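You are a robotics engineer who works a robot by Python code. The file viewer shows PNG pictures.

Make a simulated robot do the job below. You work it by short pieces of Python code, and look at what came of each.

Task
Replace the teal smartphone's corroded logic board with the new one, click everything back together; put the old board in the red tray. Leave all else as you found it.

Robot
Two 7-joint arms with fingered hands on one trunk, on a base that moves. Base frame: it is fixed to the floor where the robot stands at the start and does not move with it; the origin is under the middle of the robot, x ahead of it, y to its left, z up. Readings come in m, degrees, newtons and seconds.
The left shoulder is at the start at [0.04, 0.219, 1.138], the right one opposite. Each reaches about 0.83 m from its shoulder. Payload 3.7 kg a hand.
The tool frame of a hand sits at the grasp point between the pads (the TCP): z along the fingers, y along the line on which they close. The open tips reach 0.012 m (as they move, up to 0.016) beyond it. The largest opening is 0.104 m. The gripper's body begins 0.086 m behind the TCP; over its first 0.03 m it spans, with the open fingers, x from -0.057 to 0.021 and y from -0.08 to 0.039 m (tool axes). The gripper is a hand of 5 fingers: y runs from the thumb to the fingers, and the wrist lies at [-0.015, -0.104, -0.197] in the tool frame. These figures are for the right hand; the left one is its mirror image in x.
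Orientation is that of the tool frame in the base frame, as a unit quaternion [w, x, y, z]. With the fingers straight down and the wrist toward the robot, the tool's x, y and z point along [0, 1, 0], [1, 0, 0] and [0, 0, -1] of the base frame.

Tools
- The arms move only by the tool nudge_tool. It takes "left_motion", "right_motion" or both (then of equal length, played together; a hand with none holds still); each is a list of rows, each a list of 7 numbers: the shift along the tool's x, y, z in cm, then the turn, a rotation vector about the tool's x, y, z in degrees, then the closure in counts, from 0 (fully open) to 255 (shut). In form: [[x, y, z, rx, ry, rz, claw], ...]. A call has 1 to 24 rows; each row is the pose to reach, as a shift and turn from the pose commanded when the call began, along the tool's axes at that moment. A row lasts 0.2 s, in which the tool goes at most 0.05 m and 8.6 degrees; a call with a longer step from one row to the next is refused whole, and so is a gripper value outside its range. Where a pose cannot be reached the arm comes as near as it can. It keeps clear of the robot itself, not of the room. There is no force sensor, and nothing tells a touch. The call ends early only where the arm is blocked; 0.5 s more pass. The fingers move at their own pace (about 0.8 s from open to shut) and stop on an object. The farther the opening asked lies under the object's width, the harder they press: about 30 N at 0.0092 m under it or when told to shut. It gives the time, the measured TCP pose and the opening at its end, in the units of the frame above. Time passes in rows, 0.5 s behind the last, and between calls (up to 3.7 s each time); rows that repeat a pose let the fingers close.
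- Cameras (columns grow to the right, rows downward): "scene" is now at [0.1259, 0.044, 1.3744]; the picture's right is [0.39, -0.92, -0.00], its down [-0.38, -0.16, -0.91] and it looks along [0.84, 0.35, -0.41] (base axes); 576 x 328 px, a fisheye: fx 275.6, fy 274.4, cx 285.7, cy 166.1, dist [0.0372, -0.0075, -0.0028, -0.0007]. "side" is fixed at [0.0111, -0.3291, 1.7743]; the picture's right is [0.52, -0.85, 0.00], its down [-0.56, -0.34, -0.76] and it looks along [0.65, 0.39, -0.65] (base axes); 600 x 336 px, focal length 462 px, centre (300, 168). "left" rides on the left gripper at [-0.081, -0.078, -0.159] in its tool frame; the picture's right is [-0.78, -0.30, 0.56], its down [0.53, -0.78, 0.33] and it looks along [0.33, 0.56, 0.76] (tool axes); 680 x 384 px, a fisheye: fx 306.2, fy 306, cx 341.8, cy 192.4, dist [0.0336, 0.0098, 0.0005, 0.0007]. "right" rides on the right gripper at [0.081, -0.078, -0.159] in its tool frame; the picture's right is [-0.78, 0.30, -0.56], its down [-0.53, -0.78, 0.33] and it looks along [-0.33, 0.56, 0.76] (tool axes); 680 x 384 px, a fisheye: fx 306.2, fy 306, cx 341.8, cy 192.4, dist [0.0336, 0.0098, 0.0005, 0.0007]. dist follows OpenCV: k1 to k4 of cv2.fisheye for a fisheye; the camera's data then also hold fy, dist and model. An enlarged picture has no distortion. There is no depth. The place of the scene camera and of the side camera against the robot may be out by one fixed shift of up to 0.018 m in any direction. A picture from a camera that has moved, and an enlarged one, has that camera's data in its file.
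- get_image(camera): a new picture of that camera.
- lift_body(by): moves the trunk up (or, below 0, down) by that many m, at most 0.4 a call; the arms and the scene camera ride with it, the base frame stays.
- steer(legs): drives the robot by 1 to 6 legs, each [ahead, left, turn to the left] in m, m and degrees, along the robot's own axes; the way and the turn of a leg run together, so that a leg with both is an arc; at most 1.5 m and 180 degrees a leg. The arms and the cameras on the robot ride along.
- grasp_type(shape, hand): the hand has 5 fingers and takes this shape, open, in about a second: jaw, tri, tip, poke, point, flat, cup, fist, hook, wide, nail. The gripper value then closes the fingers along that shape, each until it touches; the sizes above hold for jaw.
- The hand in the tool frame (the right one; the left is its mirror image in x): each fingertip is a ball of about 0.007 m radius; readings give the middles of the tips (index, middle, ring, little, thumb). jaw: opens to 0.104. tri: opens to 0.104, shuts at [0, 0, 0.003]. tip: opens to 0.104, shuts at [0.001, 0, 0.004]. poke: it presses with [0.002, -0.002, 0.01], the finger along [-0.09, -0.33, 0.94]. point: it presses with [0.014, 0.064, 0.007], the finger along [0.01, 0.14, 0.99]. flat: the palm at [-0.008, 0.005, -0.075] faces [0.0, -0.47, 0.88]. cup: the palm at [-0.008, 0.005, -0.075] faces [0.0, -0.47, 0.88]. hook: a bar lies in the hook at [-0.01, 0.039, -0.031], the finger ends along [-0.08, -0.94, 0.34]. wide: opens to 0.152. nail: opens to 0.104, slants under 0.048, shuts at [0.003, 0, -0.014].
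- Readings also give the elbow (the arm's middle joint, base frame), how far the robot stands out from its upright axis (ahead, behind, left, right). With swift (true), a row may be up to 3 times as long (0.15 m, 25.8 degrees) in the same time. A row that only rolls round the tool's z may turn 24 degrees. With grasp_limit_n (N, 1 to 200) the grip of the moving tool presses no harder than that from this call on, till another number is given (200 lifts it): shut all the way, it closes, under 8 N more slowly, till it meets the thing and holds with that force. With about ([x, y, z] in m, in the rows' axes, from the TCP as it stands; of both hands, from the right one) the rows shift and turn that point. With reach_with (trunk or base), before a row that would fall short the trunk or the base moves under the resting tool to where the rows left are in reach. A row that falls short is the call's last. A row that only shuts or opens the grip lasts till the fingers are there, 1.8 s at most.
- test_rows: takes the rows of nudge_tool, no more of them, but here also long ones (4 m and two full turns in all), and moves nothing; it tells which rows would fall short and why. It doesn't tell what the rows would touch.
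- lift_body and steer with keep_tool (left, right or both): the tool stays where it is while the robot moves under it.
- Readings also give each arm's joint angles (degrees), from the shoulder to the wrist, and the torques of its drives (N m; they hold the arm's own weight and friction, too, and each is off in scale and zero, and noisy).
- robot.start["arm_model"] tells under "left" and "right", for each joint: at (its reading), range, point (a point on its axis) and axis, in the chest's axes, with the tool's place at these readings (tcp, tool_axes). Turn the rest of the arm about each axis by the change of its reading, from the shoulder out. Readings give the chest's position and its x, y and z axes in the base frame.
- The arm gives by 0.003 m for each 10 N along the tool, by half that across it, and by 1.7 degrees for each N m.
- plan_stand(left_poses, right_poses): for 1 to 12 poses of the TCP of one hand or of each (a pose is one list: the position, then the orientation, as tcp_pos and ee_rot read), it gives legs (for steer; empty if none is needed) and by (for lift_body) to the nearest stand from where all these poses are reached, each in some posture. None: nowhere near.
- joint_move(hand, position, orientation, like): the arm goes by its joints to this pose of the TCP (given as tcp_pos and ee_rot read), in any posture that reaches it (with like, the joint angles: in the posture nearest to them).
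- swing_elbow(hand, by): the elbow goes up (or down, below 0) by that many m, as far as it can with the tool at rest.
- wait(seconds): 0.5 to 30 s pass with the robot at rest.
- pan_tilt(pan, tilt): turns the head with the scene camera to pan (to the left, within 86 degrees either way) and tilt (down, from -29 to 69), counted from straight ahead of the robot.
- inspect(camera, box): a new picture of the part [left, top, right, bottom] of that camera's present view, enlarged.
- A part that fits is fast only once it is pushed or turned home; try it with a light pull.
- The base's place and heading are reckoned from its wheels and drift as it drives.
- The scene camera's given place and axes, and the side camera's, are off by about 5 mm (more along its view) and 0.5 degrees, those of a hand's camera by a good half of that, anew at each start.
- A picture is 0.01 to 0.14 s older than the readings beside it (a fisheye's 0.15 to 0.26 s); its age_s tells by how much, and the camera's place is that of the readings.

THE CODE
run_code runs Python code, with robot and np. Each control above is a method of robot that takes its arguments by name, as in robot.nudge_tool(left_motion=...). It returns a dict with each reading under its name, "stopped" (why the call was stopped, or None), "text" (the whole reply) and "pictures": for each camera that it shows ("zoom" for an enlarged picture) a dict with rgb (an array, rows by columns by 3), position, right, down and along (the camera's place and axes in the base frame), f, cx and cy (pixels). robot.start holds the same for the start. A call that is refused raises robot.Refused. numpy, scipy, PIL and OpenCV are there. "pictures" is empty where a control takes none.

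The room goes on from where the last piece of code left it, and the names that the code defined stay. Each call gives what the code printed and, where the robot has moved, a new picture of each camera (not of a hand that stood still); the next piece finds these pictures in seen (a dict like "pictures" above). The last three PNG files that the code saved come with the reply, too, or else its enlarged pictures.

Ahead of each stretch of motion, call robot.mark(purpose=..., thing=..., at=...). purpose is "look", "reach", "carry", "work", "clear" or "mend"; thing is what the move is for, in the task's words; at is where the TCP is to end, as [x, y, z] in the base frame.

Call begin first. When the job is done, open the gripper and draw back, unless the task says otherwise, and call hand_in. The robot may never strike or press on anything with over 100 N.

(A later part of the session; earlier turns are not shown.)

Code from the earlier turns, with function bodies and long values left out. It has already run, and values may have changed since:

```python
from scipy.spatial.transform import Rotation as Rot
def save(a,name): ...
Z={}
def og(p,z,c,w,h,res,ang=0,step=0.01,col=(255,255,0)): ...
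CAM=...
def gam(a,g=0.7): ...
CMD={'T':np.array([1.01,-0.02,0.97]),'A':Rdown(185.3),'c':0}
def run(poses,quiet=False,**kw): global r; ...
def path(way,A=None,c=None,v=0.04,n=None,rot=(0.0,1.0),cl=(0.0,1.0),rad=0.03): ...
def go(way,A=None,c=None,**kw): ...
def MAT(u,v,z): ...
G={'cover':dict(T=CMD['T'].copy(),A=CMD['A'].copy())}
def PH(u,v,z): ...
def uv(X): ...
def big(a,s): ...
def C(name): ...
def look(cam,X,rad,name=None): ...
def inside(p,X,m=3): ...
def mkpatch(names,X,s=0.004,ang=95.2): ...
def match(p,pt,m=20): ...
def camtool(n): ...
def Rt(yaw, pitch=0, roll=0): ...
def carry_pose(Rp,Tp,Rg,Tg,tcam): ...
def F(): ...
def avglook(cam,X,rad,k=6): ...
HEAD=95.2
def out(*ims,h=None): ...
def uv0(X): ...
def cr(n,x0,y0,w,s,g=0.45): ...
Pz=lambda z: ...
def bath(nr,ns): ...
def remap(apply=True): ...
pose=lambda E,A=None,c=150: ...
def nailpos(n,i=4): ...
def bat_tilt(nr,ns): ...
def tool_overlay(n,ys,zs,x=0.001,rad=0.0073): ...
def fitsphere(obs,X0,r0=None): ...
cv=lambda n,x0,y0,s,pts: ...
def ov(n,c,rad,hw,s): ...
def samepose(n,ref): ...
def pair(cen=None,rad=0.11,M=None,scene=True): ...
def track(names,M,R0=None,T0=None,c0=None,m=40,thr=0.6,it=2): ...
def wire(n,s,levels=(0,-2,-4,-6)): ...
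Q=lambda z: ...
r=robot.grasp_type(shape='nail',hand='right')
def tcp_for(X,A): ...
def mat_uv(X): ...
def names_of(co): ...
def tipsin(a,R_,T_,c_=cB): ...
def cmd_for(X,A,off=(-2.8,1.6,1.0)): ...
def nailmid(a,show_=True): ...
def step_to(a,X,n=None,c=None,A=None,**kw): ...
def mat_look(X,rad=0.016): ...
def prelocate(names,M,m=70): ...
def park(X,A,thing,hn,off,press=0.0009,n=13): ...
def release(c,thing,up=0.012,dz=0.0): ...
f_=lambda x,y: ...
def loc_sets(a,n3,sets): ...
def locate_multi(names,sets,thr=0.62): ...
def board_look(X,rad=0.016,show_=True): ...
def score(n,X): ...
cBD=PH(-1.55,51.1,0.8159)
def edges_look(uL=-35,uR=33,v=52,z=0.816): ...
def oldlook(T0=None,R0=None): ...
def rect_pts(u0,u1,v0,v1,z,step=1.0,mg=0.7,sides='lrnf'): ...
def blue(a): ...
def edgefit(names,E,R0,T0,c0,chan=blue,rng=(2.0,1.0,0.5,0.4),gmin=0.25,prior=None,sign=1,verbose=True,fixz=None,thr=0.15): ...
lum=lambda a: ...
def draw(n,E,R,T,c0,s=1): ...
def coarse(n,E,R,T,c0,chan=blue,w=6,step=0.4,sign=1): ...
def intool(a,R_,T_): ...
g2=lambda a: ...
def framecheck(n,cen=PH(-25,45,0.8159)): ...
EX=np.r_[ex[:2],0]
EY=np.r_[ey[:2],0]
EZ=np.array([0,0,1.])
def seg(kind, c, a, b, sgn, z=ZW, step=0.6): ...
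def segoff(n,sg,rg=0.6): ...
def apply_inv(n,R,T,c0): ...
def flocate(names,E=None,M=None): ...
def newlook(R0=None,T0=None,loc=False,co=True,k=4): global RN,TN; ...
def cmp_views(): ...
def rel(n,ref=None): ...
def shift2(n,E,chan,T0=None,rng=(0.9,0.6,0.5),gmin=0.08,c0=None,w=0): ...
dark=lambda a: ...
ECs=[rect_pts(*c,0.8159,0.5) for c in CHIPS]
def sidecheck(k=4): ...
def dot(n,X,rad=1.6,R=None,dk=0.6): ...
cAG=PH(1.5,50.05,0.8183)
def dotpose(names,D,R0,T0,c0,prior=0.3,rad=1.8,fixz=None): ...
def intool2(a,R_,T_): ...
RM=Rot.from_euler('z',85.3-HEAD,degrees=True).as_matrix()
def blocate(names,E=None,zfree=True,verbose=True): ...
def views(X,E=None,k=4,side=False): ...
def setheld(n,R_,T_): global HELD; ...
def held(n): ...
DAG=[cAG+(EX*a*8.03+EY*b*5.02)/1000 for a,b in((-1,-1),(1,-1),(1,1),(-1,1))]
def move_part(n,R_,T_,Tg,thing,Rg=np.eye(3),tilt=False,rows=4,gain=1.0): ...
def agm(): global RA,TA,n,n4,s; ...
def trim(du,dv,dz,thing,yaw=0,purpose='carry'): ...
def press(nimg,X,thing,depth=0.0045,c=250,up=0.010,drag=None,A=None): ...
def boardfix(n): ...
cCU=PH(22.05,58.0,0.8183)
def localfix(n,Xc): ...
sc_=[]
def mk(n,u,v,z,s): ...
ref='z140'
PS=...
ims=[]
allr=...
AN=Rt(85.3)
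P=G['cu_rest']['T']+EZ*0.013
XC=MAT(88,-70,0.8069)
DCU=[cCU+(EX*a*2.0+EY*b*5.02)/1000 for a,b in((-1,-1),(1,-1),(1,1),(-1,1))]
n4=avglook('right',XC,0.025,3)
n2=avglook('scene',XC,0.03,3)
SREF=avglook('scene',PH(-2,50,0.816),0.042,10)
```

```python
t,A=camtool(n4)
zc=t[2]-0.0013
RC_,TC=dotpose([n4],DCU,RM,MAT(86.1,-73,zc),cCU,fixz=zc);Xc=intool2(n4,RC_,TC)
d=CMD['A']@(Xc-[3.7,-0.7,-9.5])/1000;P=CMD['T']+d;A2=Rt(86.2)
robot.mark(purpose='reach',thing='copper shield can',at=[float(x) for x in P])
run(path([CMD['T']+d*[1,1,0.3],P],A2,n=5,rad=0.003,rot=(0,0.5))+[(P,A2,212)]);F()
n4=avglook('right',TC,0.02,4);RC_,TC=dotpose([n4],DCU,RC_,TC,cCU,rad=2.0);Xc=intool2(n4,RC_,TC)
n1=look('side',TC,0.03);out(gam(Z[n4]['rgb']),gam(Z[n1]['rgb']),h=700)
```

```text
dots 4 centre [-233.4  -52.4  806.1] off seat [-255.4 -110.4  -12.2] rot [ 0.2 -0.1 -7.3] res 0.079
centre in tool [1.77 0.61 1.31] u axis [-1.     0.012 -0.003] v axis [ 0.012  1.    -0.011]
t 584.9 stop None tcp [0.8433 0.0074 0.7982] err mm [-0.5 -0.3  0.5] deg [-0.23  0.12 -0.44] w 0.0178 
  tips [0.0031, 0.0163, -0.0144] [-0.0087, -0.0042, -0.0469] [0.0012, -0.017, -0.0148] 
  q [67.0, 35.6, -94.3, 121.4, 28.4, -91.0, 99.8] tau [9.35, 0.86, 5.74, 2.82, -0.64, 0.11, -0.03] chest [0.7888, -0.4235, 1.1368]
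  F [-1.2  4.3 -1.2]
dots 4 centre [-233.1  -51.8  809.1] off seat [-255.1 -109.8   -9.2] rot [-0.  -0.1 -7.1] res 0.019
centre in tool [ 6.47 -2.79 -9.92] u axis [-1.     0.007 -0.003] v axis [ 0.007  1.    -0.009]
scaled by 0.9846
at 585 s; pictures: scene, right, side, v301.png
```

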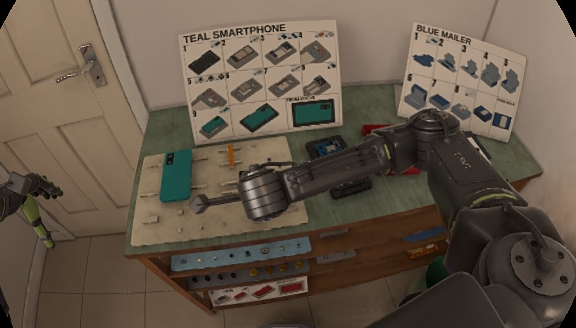

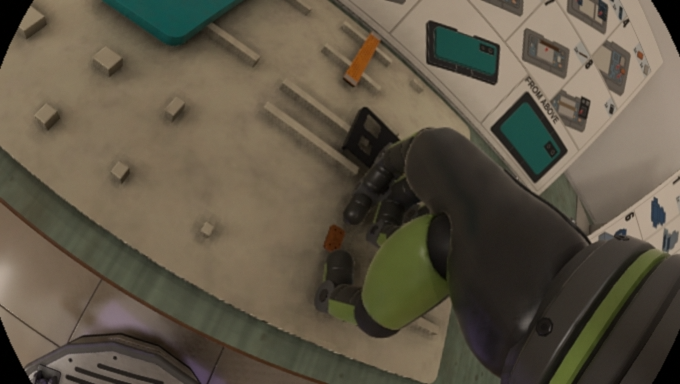

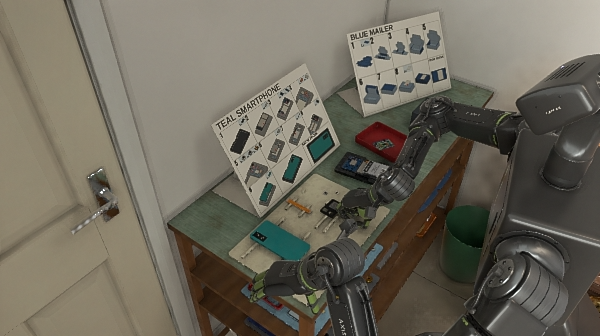

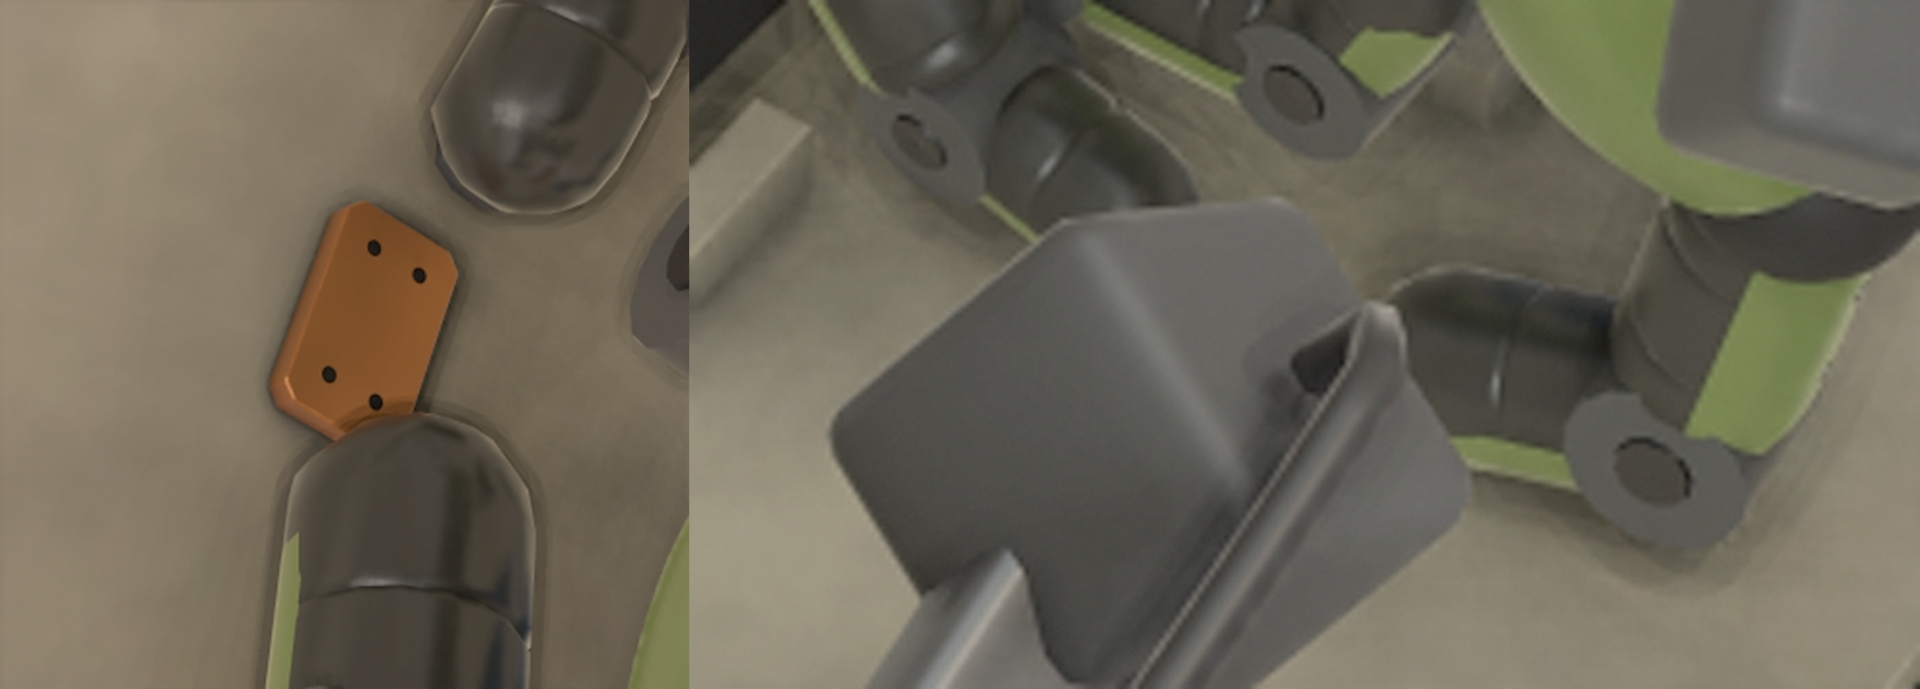

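```python
P=CMD['T']+CMD['A']@np.array([2.3,-1.7,-0.1])/1000;A2=CMD['A']
robot.mark(purpose='reach',thing='copper shield can',at=[float(x) for x in P])
run([(0.5*(P+CMD['T']),A2,212),(P,A2,212)]);F()
n4=avglook('right',TC,0.02,4);RC_,TC=dotpose([n4],DCU,RC_,TC,cCU,rad=2.0);Xc=intool2(n4,RC_,TC)
out(gam(Z[n4]['rgb']))
```

```text
t 585.8 stop None tcp [0.8399 0.0068 0.7986] err mm [-1.5  0.6  0.8] deg [-0.23  0.12 -0.44] w 0.0185 
  tips [0.0031, 0.0163, -0.0144] [-0.0087, -0.0042, -0.0469] [0.0012, -0.017, -0.0148] 
  q [66.9, 35.1, -94.2, 121.4, 28.3, -91.3, 100.0] tau [8.71, 1.26, 5.08, 3.21, -0.54, 0.08, 0.0] chest [0.7888, -0.4235, 1.1368]
  F [-1.1  4.1 -2.3]
dots 4 centre [-232.5  -53.   807.3] off seat [-254.5 -111.   -11. ] rot [ 0.1 -0.2 -7.1] res 0.024
centre in tool [ 3.4  -1.46 -9.61] u axis [-1.     0.006 -0.005] v axis [ 0.007  1.    -0.008]
at 586 s; pictures: scene, side, v302.png
```

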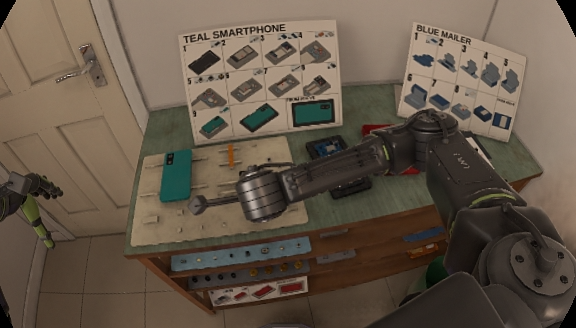

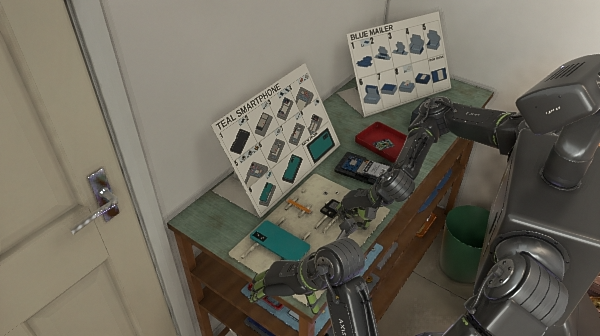

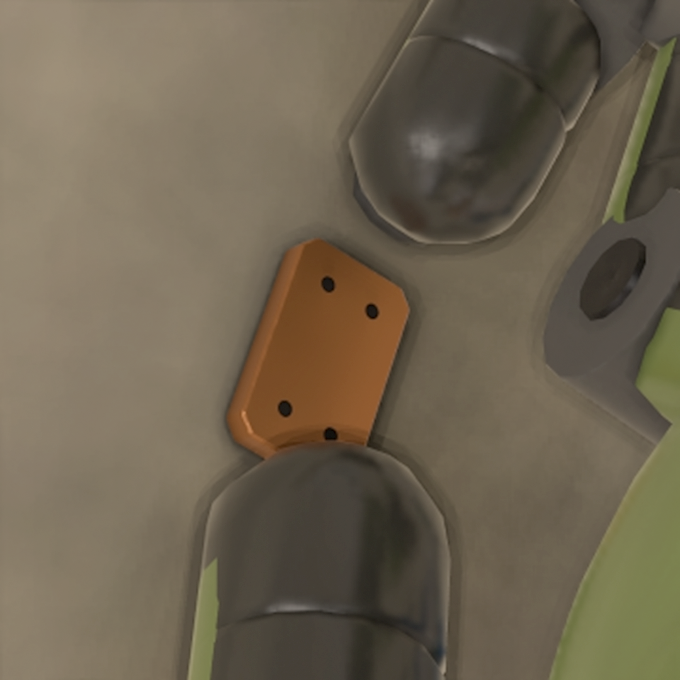

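```python
def pick(c,thing,lim=2,up=0.012):
    P0=CMD['T'].copy();A0=CMD['A'];c0=CMD['c']
    robot.mark(purpose='reach',thing=thing,at=[float(x) for x in P0])
    run([(P0,A0,(c0+c)/2),(P0,A0,c),(P0,A0,c)],grasp_limit_n=lim,quiet=True)
    robot.mark(purpose='carry',thing=thing,at=[float(x) for x in P0+EZ*up])
    run([(P0+EZ*up*z,A0,c) for z in (0.16,0.42,0.72,1)])
setheld(n4,RC_,TC)
pick(235,'copper shield can')
n4=avglook('right',TC+EZ*0.011,0.02,4);R0,T0=held(n4);RC_,TC=dotpose([n4],DCU,R0,T0,cCU,rad=2.0,prior=1);Xc=intool2(n4,RC_,TC)
ims=[gam(Z[n4]['rgb'])]
if Xc[2]<-8 and r['right_opening' if 'right_opening' in r else [k for k in r if 'right' in k and ('width' in k or 'opening' in k)][0]]>0.0105:
    setheld(n4,RC_,TC);t,A=camtool(n4)
    P,A2=carry_pose(RC_,TC,Rot.from_euler('z',0.2,degrees=True).as_matrix(),cCU+(EX*(0.4-1.0)+EY*(0.5-2.5))/1000+EZ*0.007,t)
    A2=Rot.from_euler('z',Rot.from_matrix(A2@CMD['A'].T).as_rotvec()[2]).as_matrix()@CMD['A']
    robot.mark(purpose='carry',thing='copper shield can',at=[float(x) for x in P])
    go([CMD['T']+[0.003,0,0.028],P+EZ*0.02,P],A2,n=18,rad=0.015,rot=(0.1,0.75))
    EV=ECs[0]+ECs[1]+ECs[2]+ECs[4]
    n4,s,n=views(cCU+EZ*0.007,EV);R0,T0=held(n4);print(uv(T0)-uv(cCU))
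    RC_,TC=dotpose([n4],DCU,R0,T0,cCU,prior=1);intool2(n4,RC_,TC)
    ims=[draw(n,EV,np.eye(3),cBD,cBD),draw(s,EV,np.eye(3),cBD,cBD),gam(Z[n4]['rgb'])]
out(*ims,h=640)
```

```text
t 589.8 stop None tcp [0.839  0.0049 0.8099] err mm [-2.4 -1.3  0.1] deg [-0.46  0.02 -0.21] w 0.0119 
  tips [0.0032, 0.0132, -0.0133] [-0.0092, -0.0037, -0.0511] [0.0022, -0.0139, -0.0151] 
  q [67.7, 35.3, -93.1, 122.5, 29.8, -92.6, 99.5] tau [10.5, 1.15, 6.03, 2.56, -0.8, -0.15, -0.04] chest [0.7886, -0.4233, 1.1368]
dots 3 centre [-232.6  -52.2  819.9] off seat [-254.6 -110.2    1.6] rot [-1.  -0.1 -4.4] res 0.009
centre in tool [  3.77  -1.06 -10.54] u axis [-0.999  0.052 -0.004] v axis [0.052 0.999 0.01 ]
t 594.4 stop None tcp [1.0874 0.1279 0.8127] err mm [-1.3 -1.3 -2.5] deg [-0.12  0.11 -0.39] w 0.0118 
  tips [0.0032, 0.0132, -0.0133] [-0.0092, -0.0037, -0.0511] [0.0022, -0.0139, -0.0151] 
  q [71.2, 68.6, -90.0, 102.1, 48.2, -49.4, 56.5] tau [8.63, 3.75, 7.31, 1.46, -0.58, 0.32, 0.0] chest [0.7904, -0.4229, 1.1371]
right board refine [0.4 0.2 0.3] [-0.  -0.   0.1]
scene board refine [0.4 0.1 0. ] [-0.  0.  0.]
[-0.7  0.7  5.9]
dots 3 centre [ 20.8  58.2 824.1] off seat [-1.2  0.2  5.8] rot [-0.4 -0.3  3. ] res 0.004
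centre in tool [  4.3   -1.54 -10.38] u axis [-0.995  0.102 -0.007] v axis [0.102 0.995 0.002]
at 594 s; pictures: scene, right, side, v303.png
```

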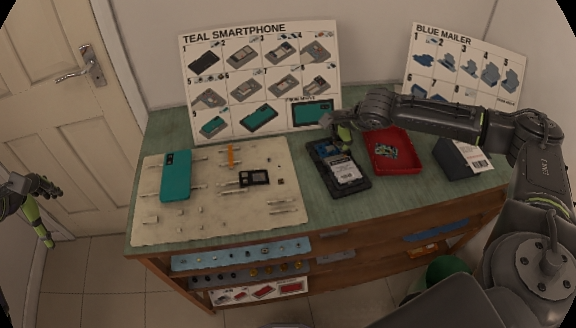

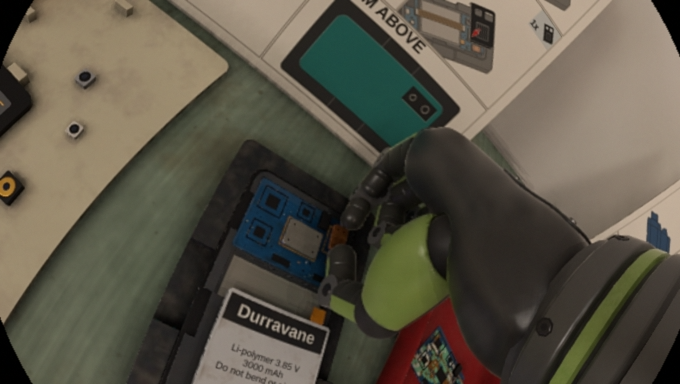

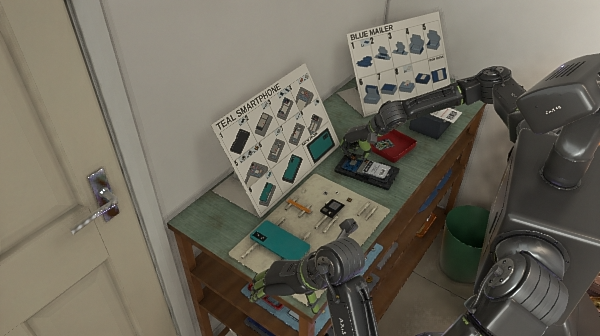

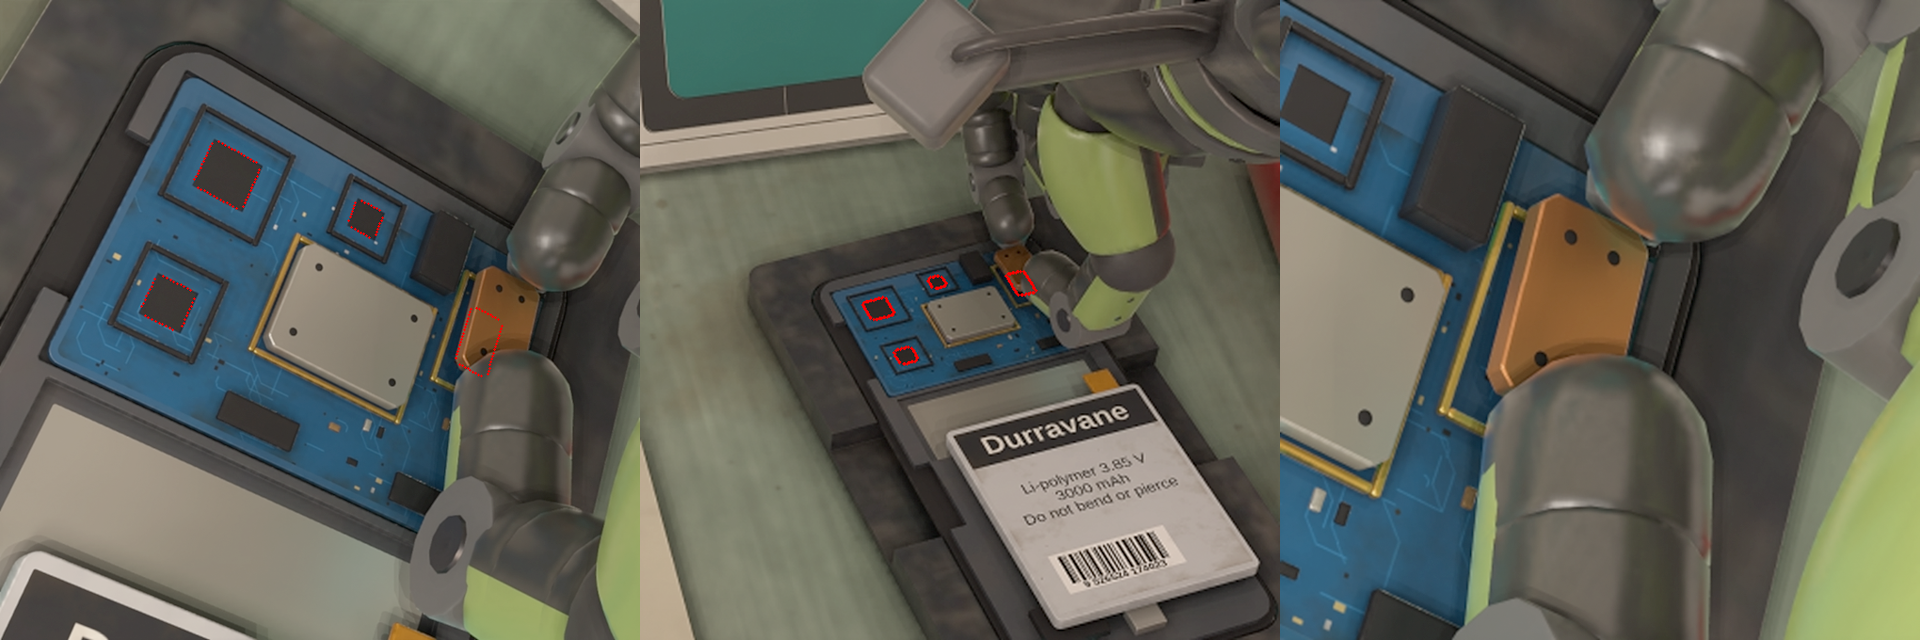

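```python
EV=ECs[0]+ECs[1]+ECs[2]
def cum(show_=False):
    global RC_,TC,n4,s,n
    n4,s,n=views(TC,EV);R0,T0=held(n4)
    RC_,TC=dotpose([n4,s],DCU,R0,T0,cCU,prior=1.5);intool2(n4,RC_,TC);setheld(n4,RC_,TC)
    if show_: n2=avglook('scene',TC,0.03,3);out(gam(Z[n4]['rgb']),big(gam(Z[n2]['rgb'])[188:388,188:388],4),h=800)
setheld(n4,RC_,TC);cum()
move_part(n4,RC_,TC,cCU+EZ*0.0018,'copper shield can',gain=0.8)
TC=cCU+EZ*0.002;cum(True)
```

```text
right board refine [0.4 0.2 0.3] [-0.  -0.   0.1]
scene board refine [0. 0. 0.] [-0.   0.   0.1]
dots 5 centre [ 20.6  58.1 824.4] off seat [-1.4  0.1  6.1] rot [-0.8 -0.6  3.1] res 0.06
centre in tool [  4.45  -1.66 -10.62] u axis [-0.994  0.105 -0.012] v axis [0.105 0.994 0.007]
t 595.6 stop None tcp [1.0894 0.128  0.8093] err mm [-0.6 -1.1 -1.6] deg [-0.34  0.12  0.21] w 0.0118 
  tips [0.0032, 0.0132, -0.0133] [-0.0092, -0.0037, -0.0511] [0.0022, -0.0139, -0.0151] 
  q [70.5, 68.1, -89.7, 102.1, 46.5, -50.8, 59.8] tau [8.94, 3.8, 6.96, 1.15, -0.62, 0.41, 0.01] chest [0.7904, -0.4228, 1.1371]
right board refine [0.3 0.2 0.3] [-0.  -0.   0.1]
scene board refine [ 1.8 -1.4  0. ] [-0.  0.  0.]
dots 5 centre [ 20.9  58.2 821. ] off seat [-1.1  0.2  2.7] rot [-0.7 -1.   0.8] res 0.077
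centre in tool [ 4.08 -1.27 -9.89] u axis [-0.994  0.108 -0.019] v axis [0.108 0.994 0.003]
at 596 s; pictures: scene, right, side, v304.png
```

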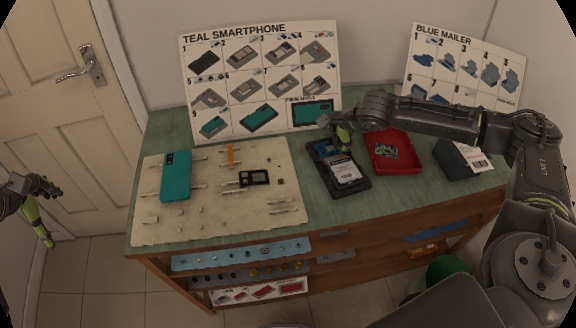

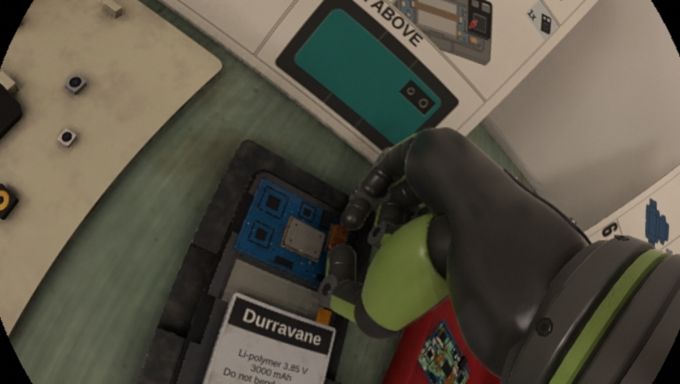

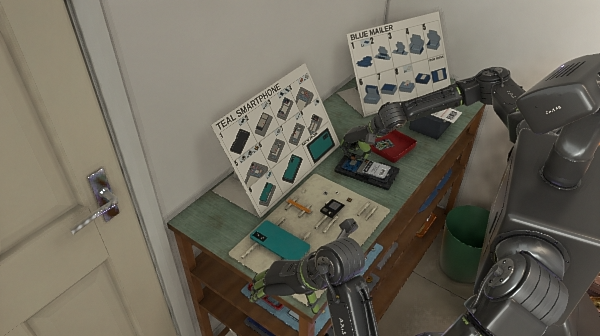

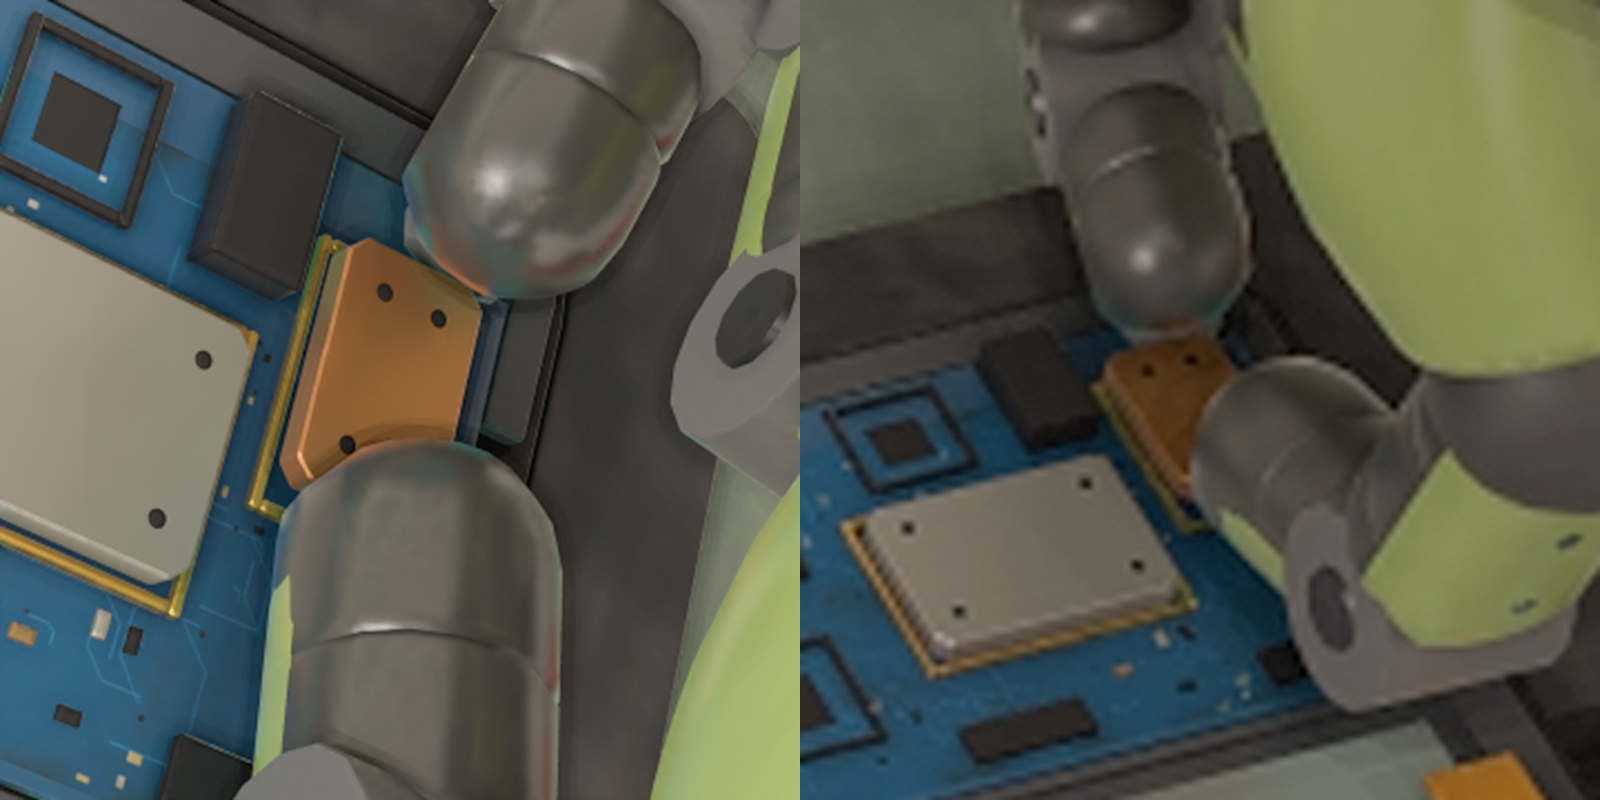

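```python
trim(1.0,-0.1,-1.4,'copper shield can',yaw=-0.7)
cum(True)
```

```text
t 596.0 stop None tcp [1.0894 0.1277 0.8088] err mm [-1.6 -1.3 -0.7] deg [-0.34  0.24 -0.01] w 0.0119 
  tips [0.0032, 0.0132, -0.0133] [-0.0092, -0.0037, -0.0511] [0.0022, -0.0139, -0.0151] 
  q [70.3, 68.0, -89.6, 102.1, 45.9, -51.2, 61.0] tau [8.78, 3.99, 7.35, 1.61, -0.64, 0.25, -0.01] chest [0.7904, -0.4229, 1.1371]
right board refine [0.4 0.4 0.1] [-0.1 -0.7 -0. ]
scene board refine [0. 0. 0.] [-0.   0.  -0.1]
dots 5 centre [ 21.3  58.4 819.4] off seat [-0.7  0.4  1.1] rot [-0.2 -0.4  0.8] res 0.029
centre in tool [ 3.71 -0.94 -9.22] u axis [-0.994  0.106 -0.013] v axis [ 0.106  0.994 -0.011]
at 596 s; pictures: scene, side, v305.png
```

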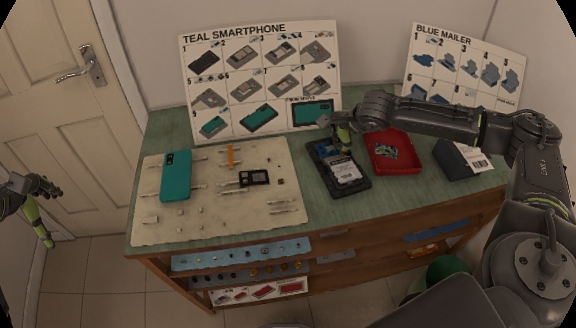

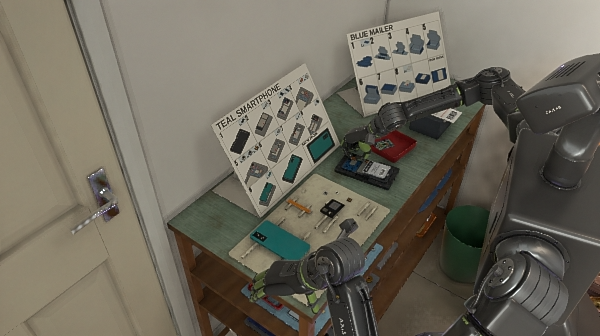

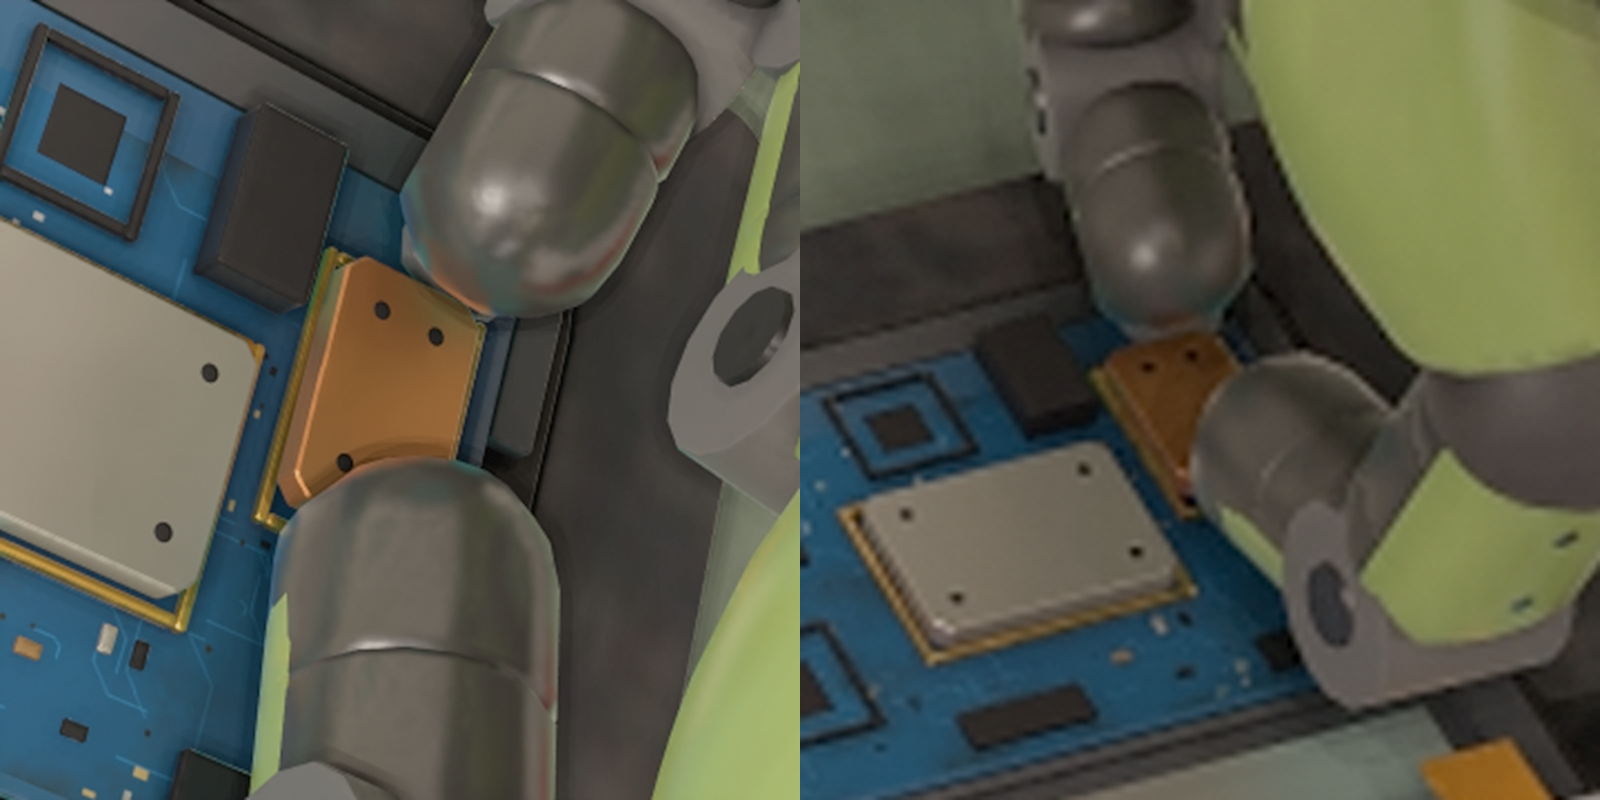

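```python
trim(0.7,-0.2,-0.1,'copper shield can',yaw=-0.5)
cum(True);F()
```

```text
t 596.4 stop None tcp [1.0902 0.1279 0.8102] err mm [-1.5 -0.9  0.8] deg [-0.44  0.47 -0.08] w 0.0119 
  tips [0.0032, 0.0132, -0.0133] [-0.0092, -0.0037, -0.0511] [0.0022, -0.0139, -0.0151] 
  q [70.2, 68.0, -89.6, 102.1, 45.8, -51.5, 61.6] tau [8.66, 4.8, 7.0, 1.23, -0.61, 0.17, 0.01] chest [0.7904, -0.4229, 1.1371]
right board refine [0.3 0.2 0.3] [-0.  -0.   0.1]
scene board refine [ 1.8 -1.5  0. ] [-0.  0. -0.]
dots 5 centre [ 21.7  57.7 819.1] off seat [-0.3 -0.3  0.8] rot [-0.6  0.4 -0.7] res 0.051
centre in tool [  4.27  -1.5  -10.26] u axis [-0.995  0.1    0.007] v axis [ 0.1    0.995 -0.   ]
  F [ 2.   8.1 -5. ]
at 596 s; pictures: scene, side, v306.png
```

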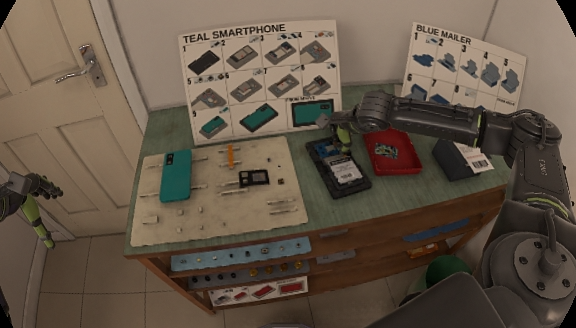

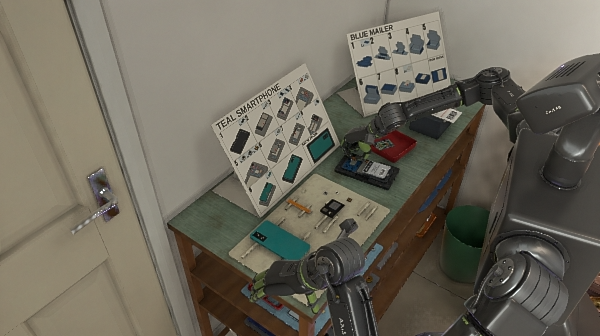

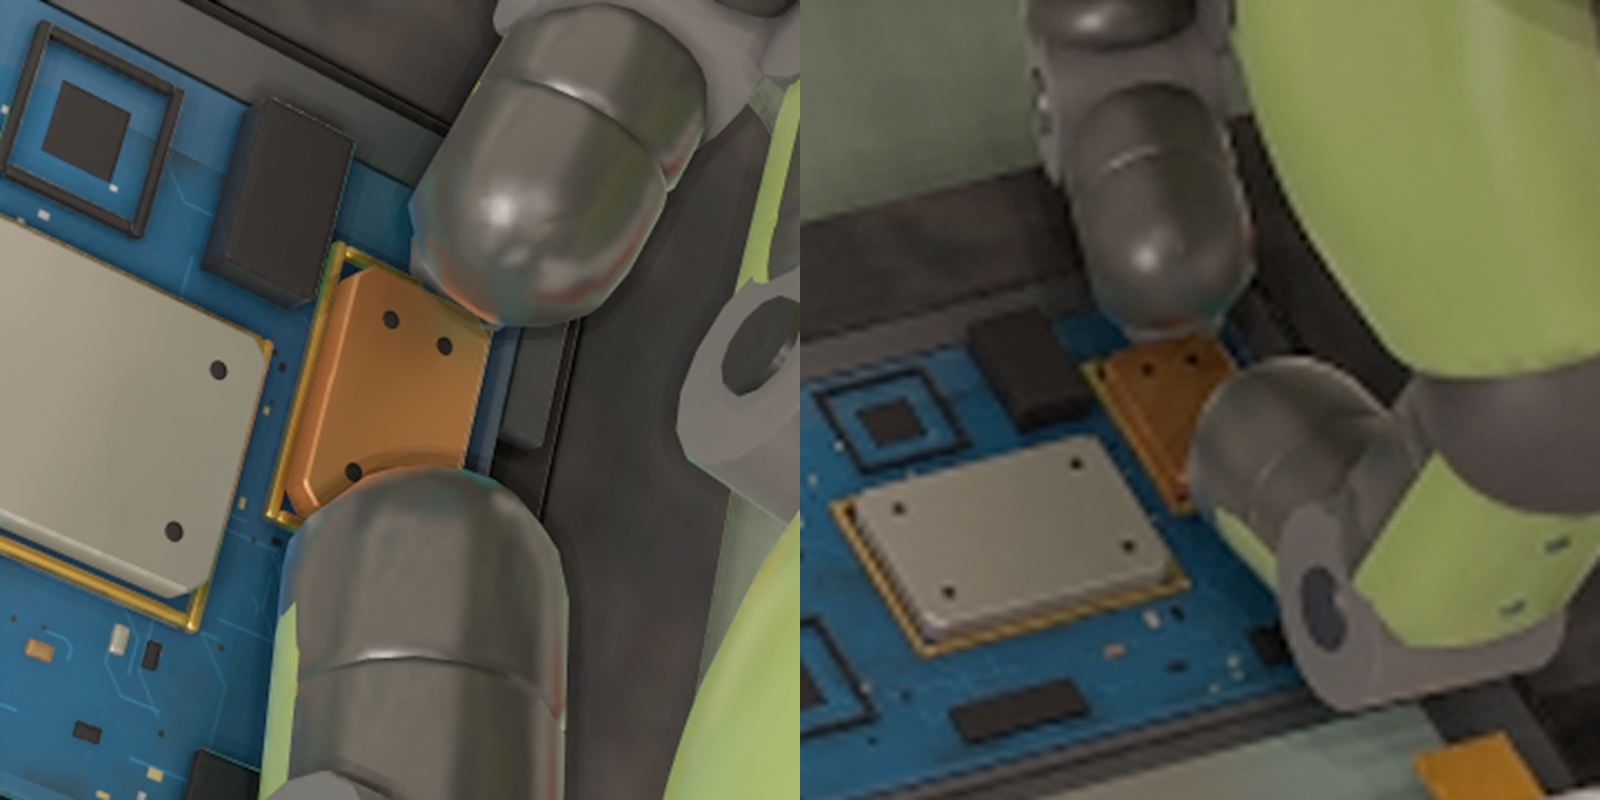

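```python
release(216,'copper shield can',0.008)
n4,s,n=views(cCU,EV)
RC_,TC=dotpose([n4,s],DCU,np.eye(3),cCU+EZ*0.0004,cCU,prior=3)
_=dotpose([n,s],DAG,np.eye(3),cAG,cAG,prior=3)
n2=avglook('scene',TC,0.03,3);out(gam(Z[n4]['rgb']),big(gam(Z[n2]['rgb'])[188:388,188:388],4),h=800)
```

```text
right board refine [0.4 0.1 0.3] [-0. -0. -0.]
scene board refine [-0.1 -0.1  0. ] [-0.  -0.  -0.1]
dots 7 centre [ 22.   57.7 818.6] off seat [ 0.  -0.3  0.3] rot [ 0.1  0.1 -0.6] res 0.041
dots 8 centre [  1.7  50.3 818.3] off seat [0.2 0.2 0. ] rot [ 0.2  0.1 -0.1] res 0.058
at 598 s; pictures: scene, right, side, v307.png
```

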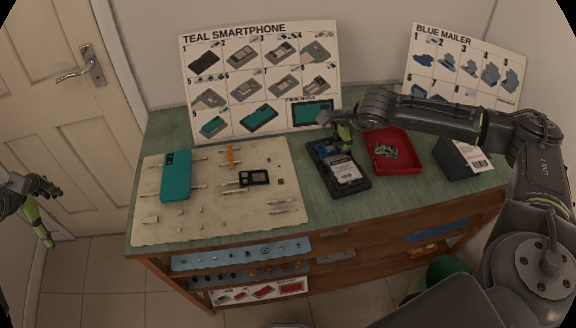

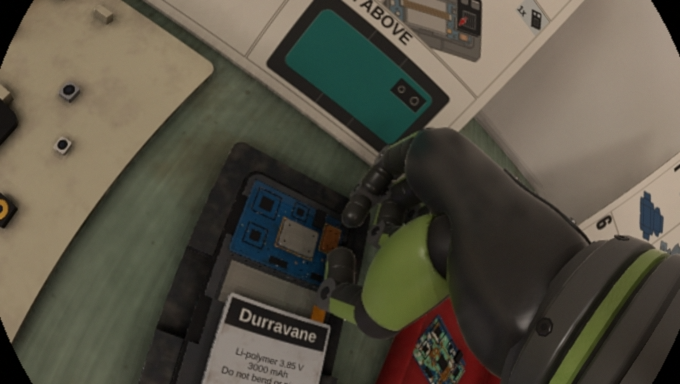

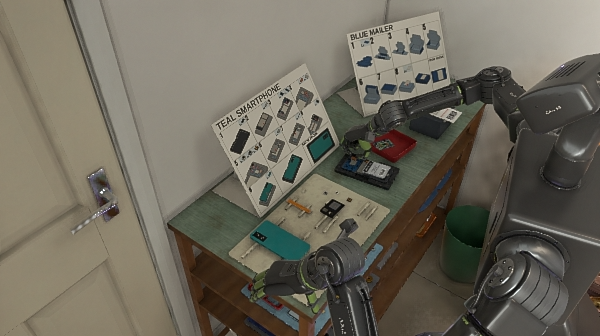

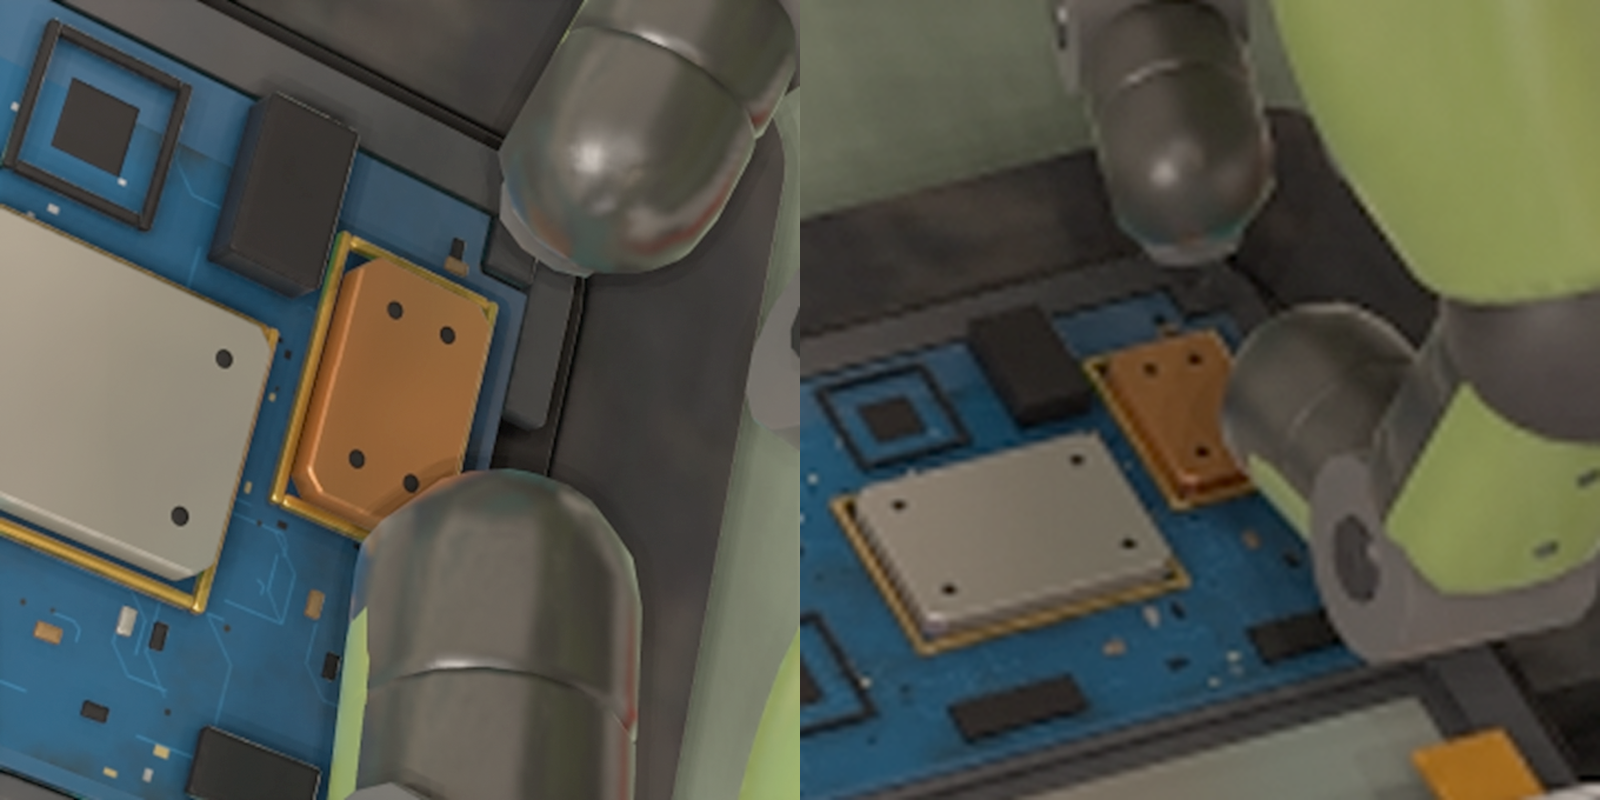

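```python
Pp=press(n4,cCU+EX*0.001,'copper shield can',depth=0.006)
P0=CMD['T'].copy();A0=CMD['A']
robot.mark(purpose='clear',thing='copper shield can',at=[float(x) for x in P0+EZ*0.018])
go([P0+EZ*0.018],None,235,n=5,cl=(0.6,1))
n4,s,n=views(cCU,EV)
RC_,TC=dotpose([n4,s],DCU,np.eye(3),cCU,cCU,prior=3)
_=dotpose([n,s],DAG,np.eye(3),cAG,cAG,prior=3)
n2=avglook('scene',TC,0.03,3);out(gam(Z[n4]['rgb']),big(gam(Z[n2]['rgb'])[188:388,188:388],4),h=800)
```

```text
t 599.6 stop None tcp [1.0887 0.129  0.8084] err mm [-1.3 -0.5  2.4] deg [-0.1   0.35 -0.08] w 0.002 
  tips [0.0036, 0.0047, -0.0157] [-0.0077, -0.0041, -0.0543] [0.0023, -0.0084, -0.0169] 
  q [72.8, 67.8, -92.5, 101.9, 46.0, -50.9, 62.4] tau [7.07, 3.48, 5.08, 0.78, -0.3, -0.08, -0.11] chest [0.7906, -0.4241, 1.1347]
  F [ 1.8  8.4 -9.9]
t 601.0 stop None tcp [1.0888 0.129  0.825 ] err mm [-1.2 -0.5  1. ] deg [-0.34  0.24 -0.08] w 0.0082 
  tips [0.0031, 0.0127, -0.0139] [-0.0091, -0.0044, -0.0468] [0.0019, -0.0123, -0.0147] 
  q [74.4, 68.6, -91.5, 103.4, 48.1, -53.2, 60.9] tau [9.02, 3.63, 6.99, 1.17, -0.56, 0.31, -0.01] chest [0.7912, -0.4234, 1.1351]
right board refine [0.2 0.  0.4] [-0.  -0.  -0.1]
scene board refine [ 1.7 -1.7  0. ] [-0.   0.  -0.1]
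dots 7 centre [ 21.9  58.  818.4] off seat [-0.1  0.   0.1] rot [ 0.1  0.4 -0.8] res 0.043
dots 8 centre [  1.7  50.3 818.3] off seat [0.2 0.2 0. ] rot [ 0.2  0.1 -0.4] res 0.041
at 601 s; pictures: scene, right, side, v308.png
```

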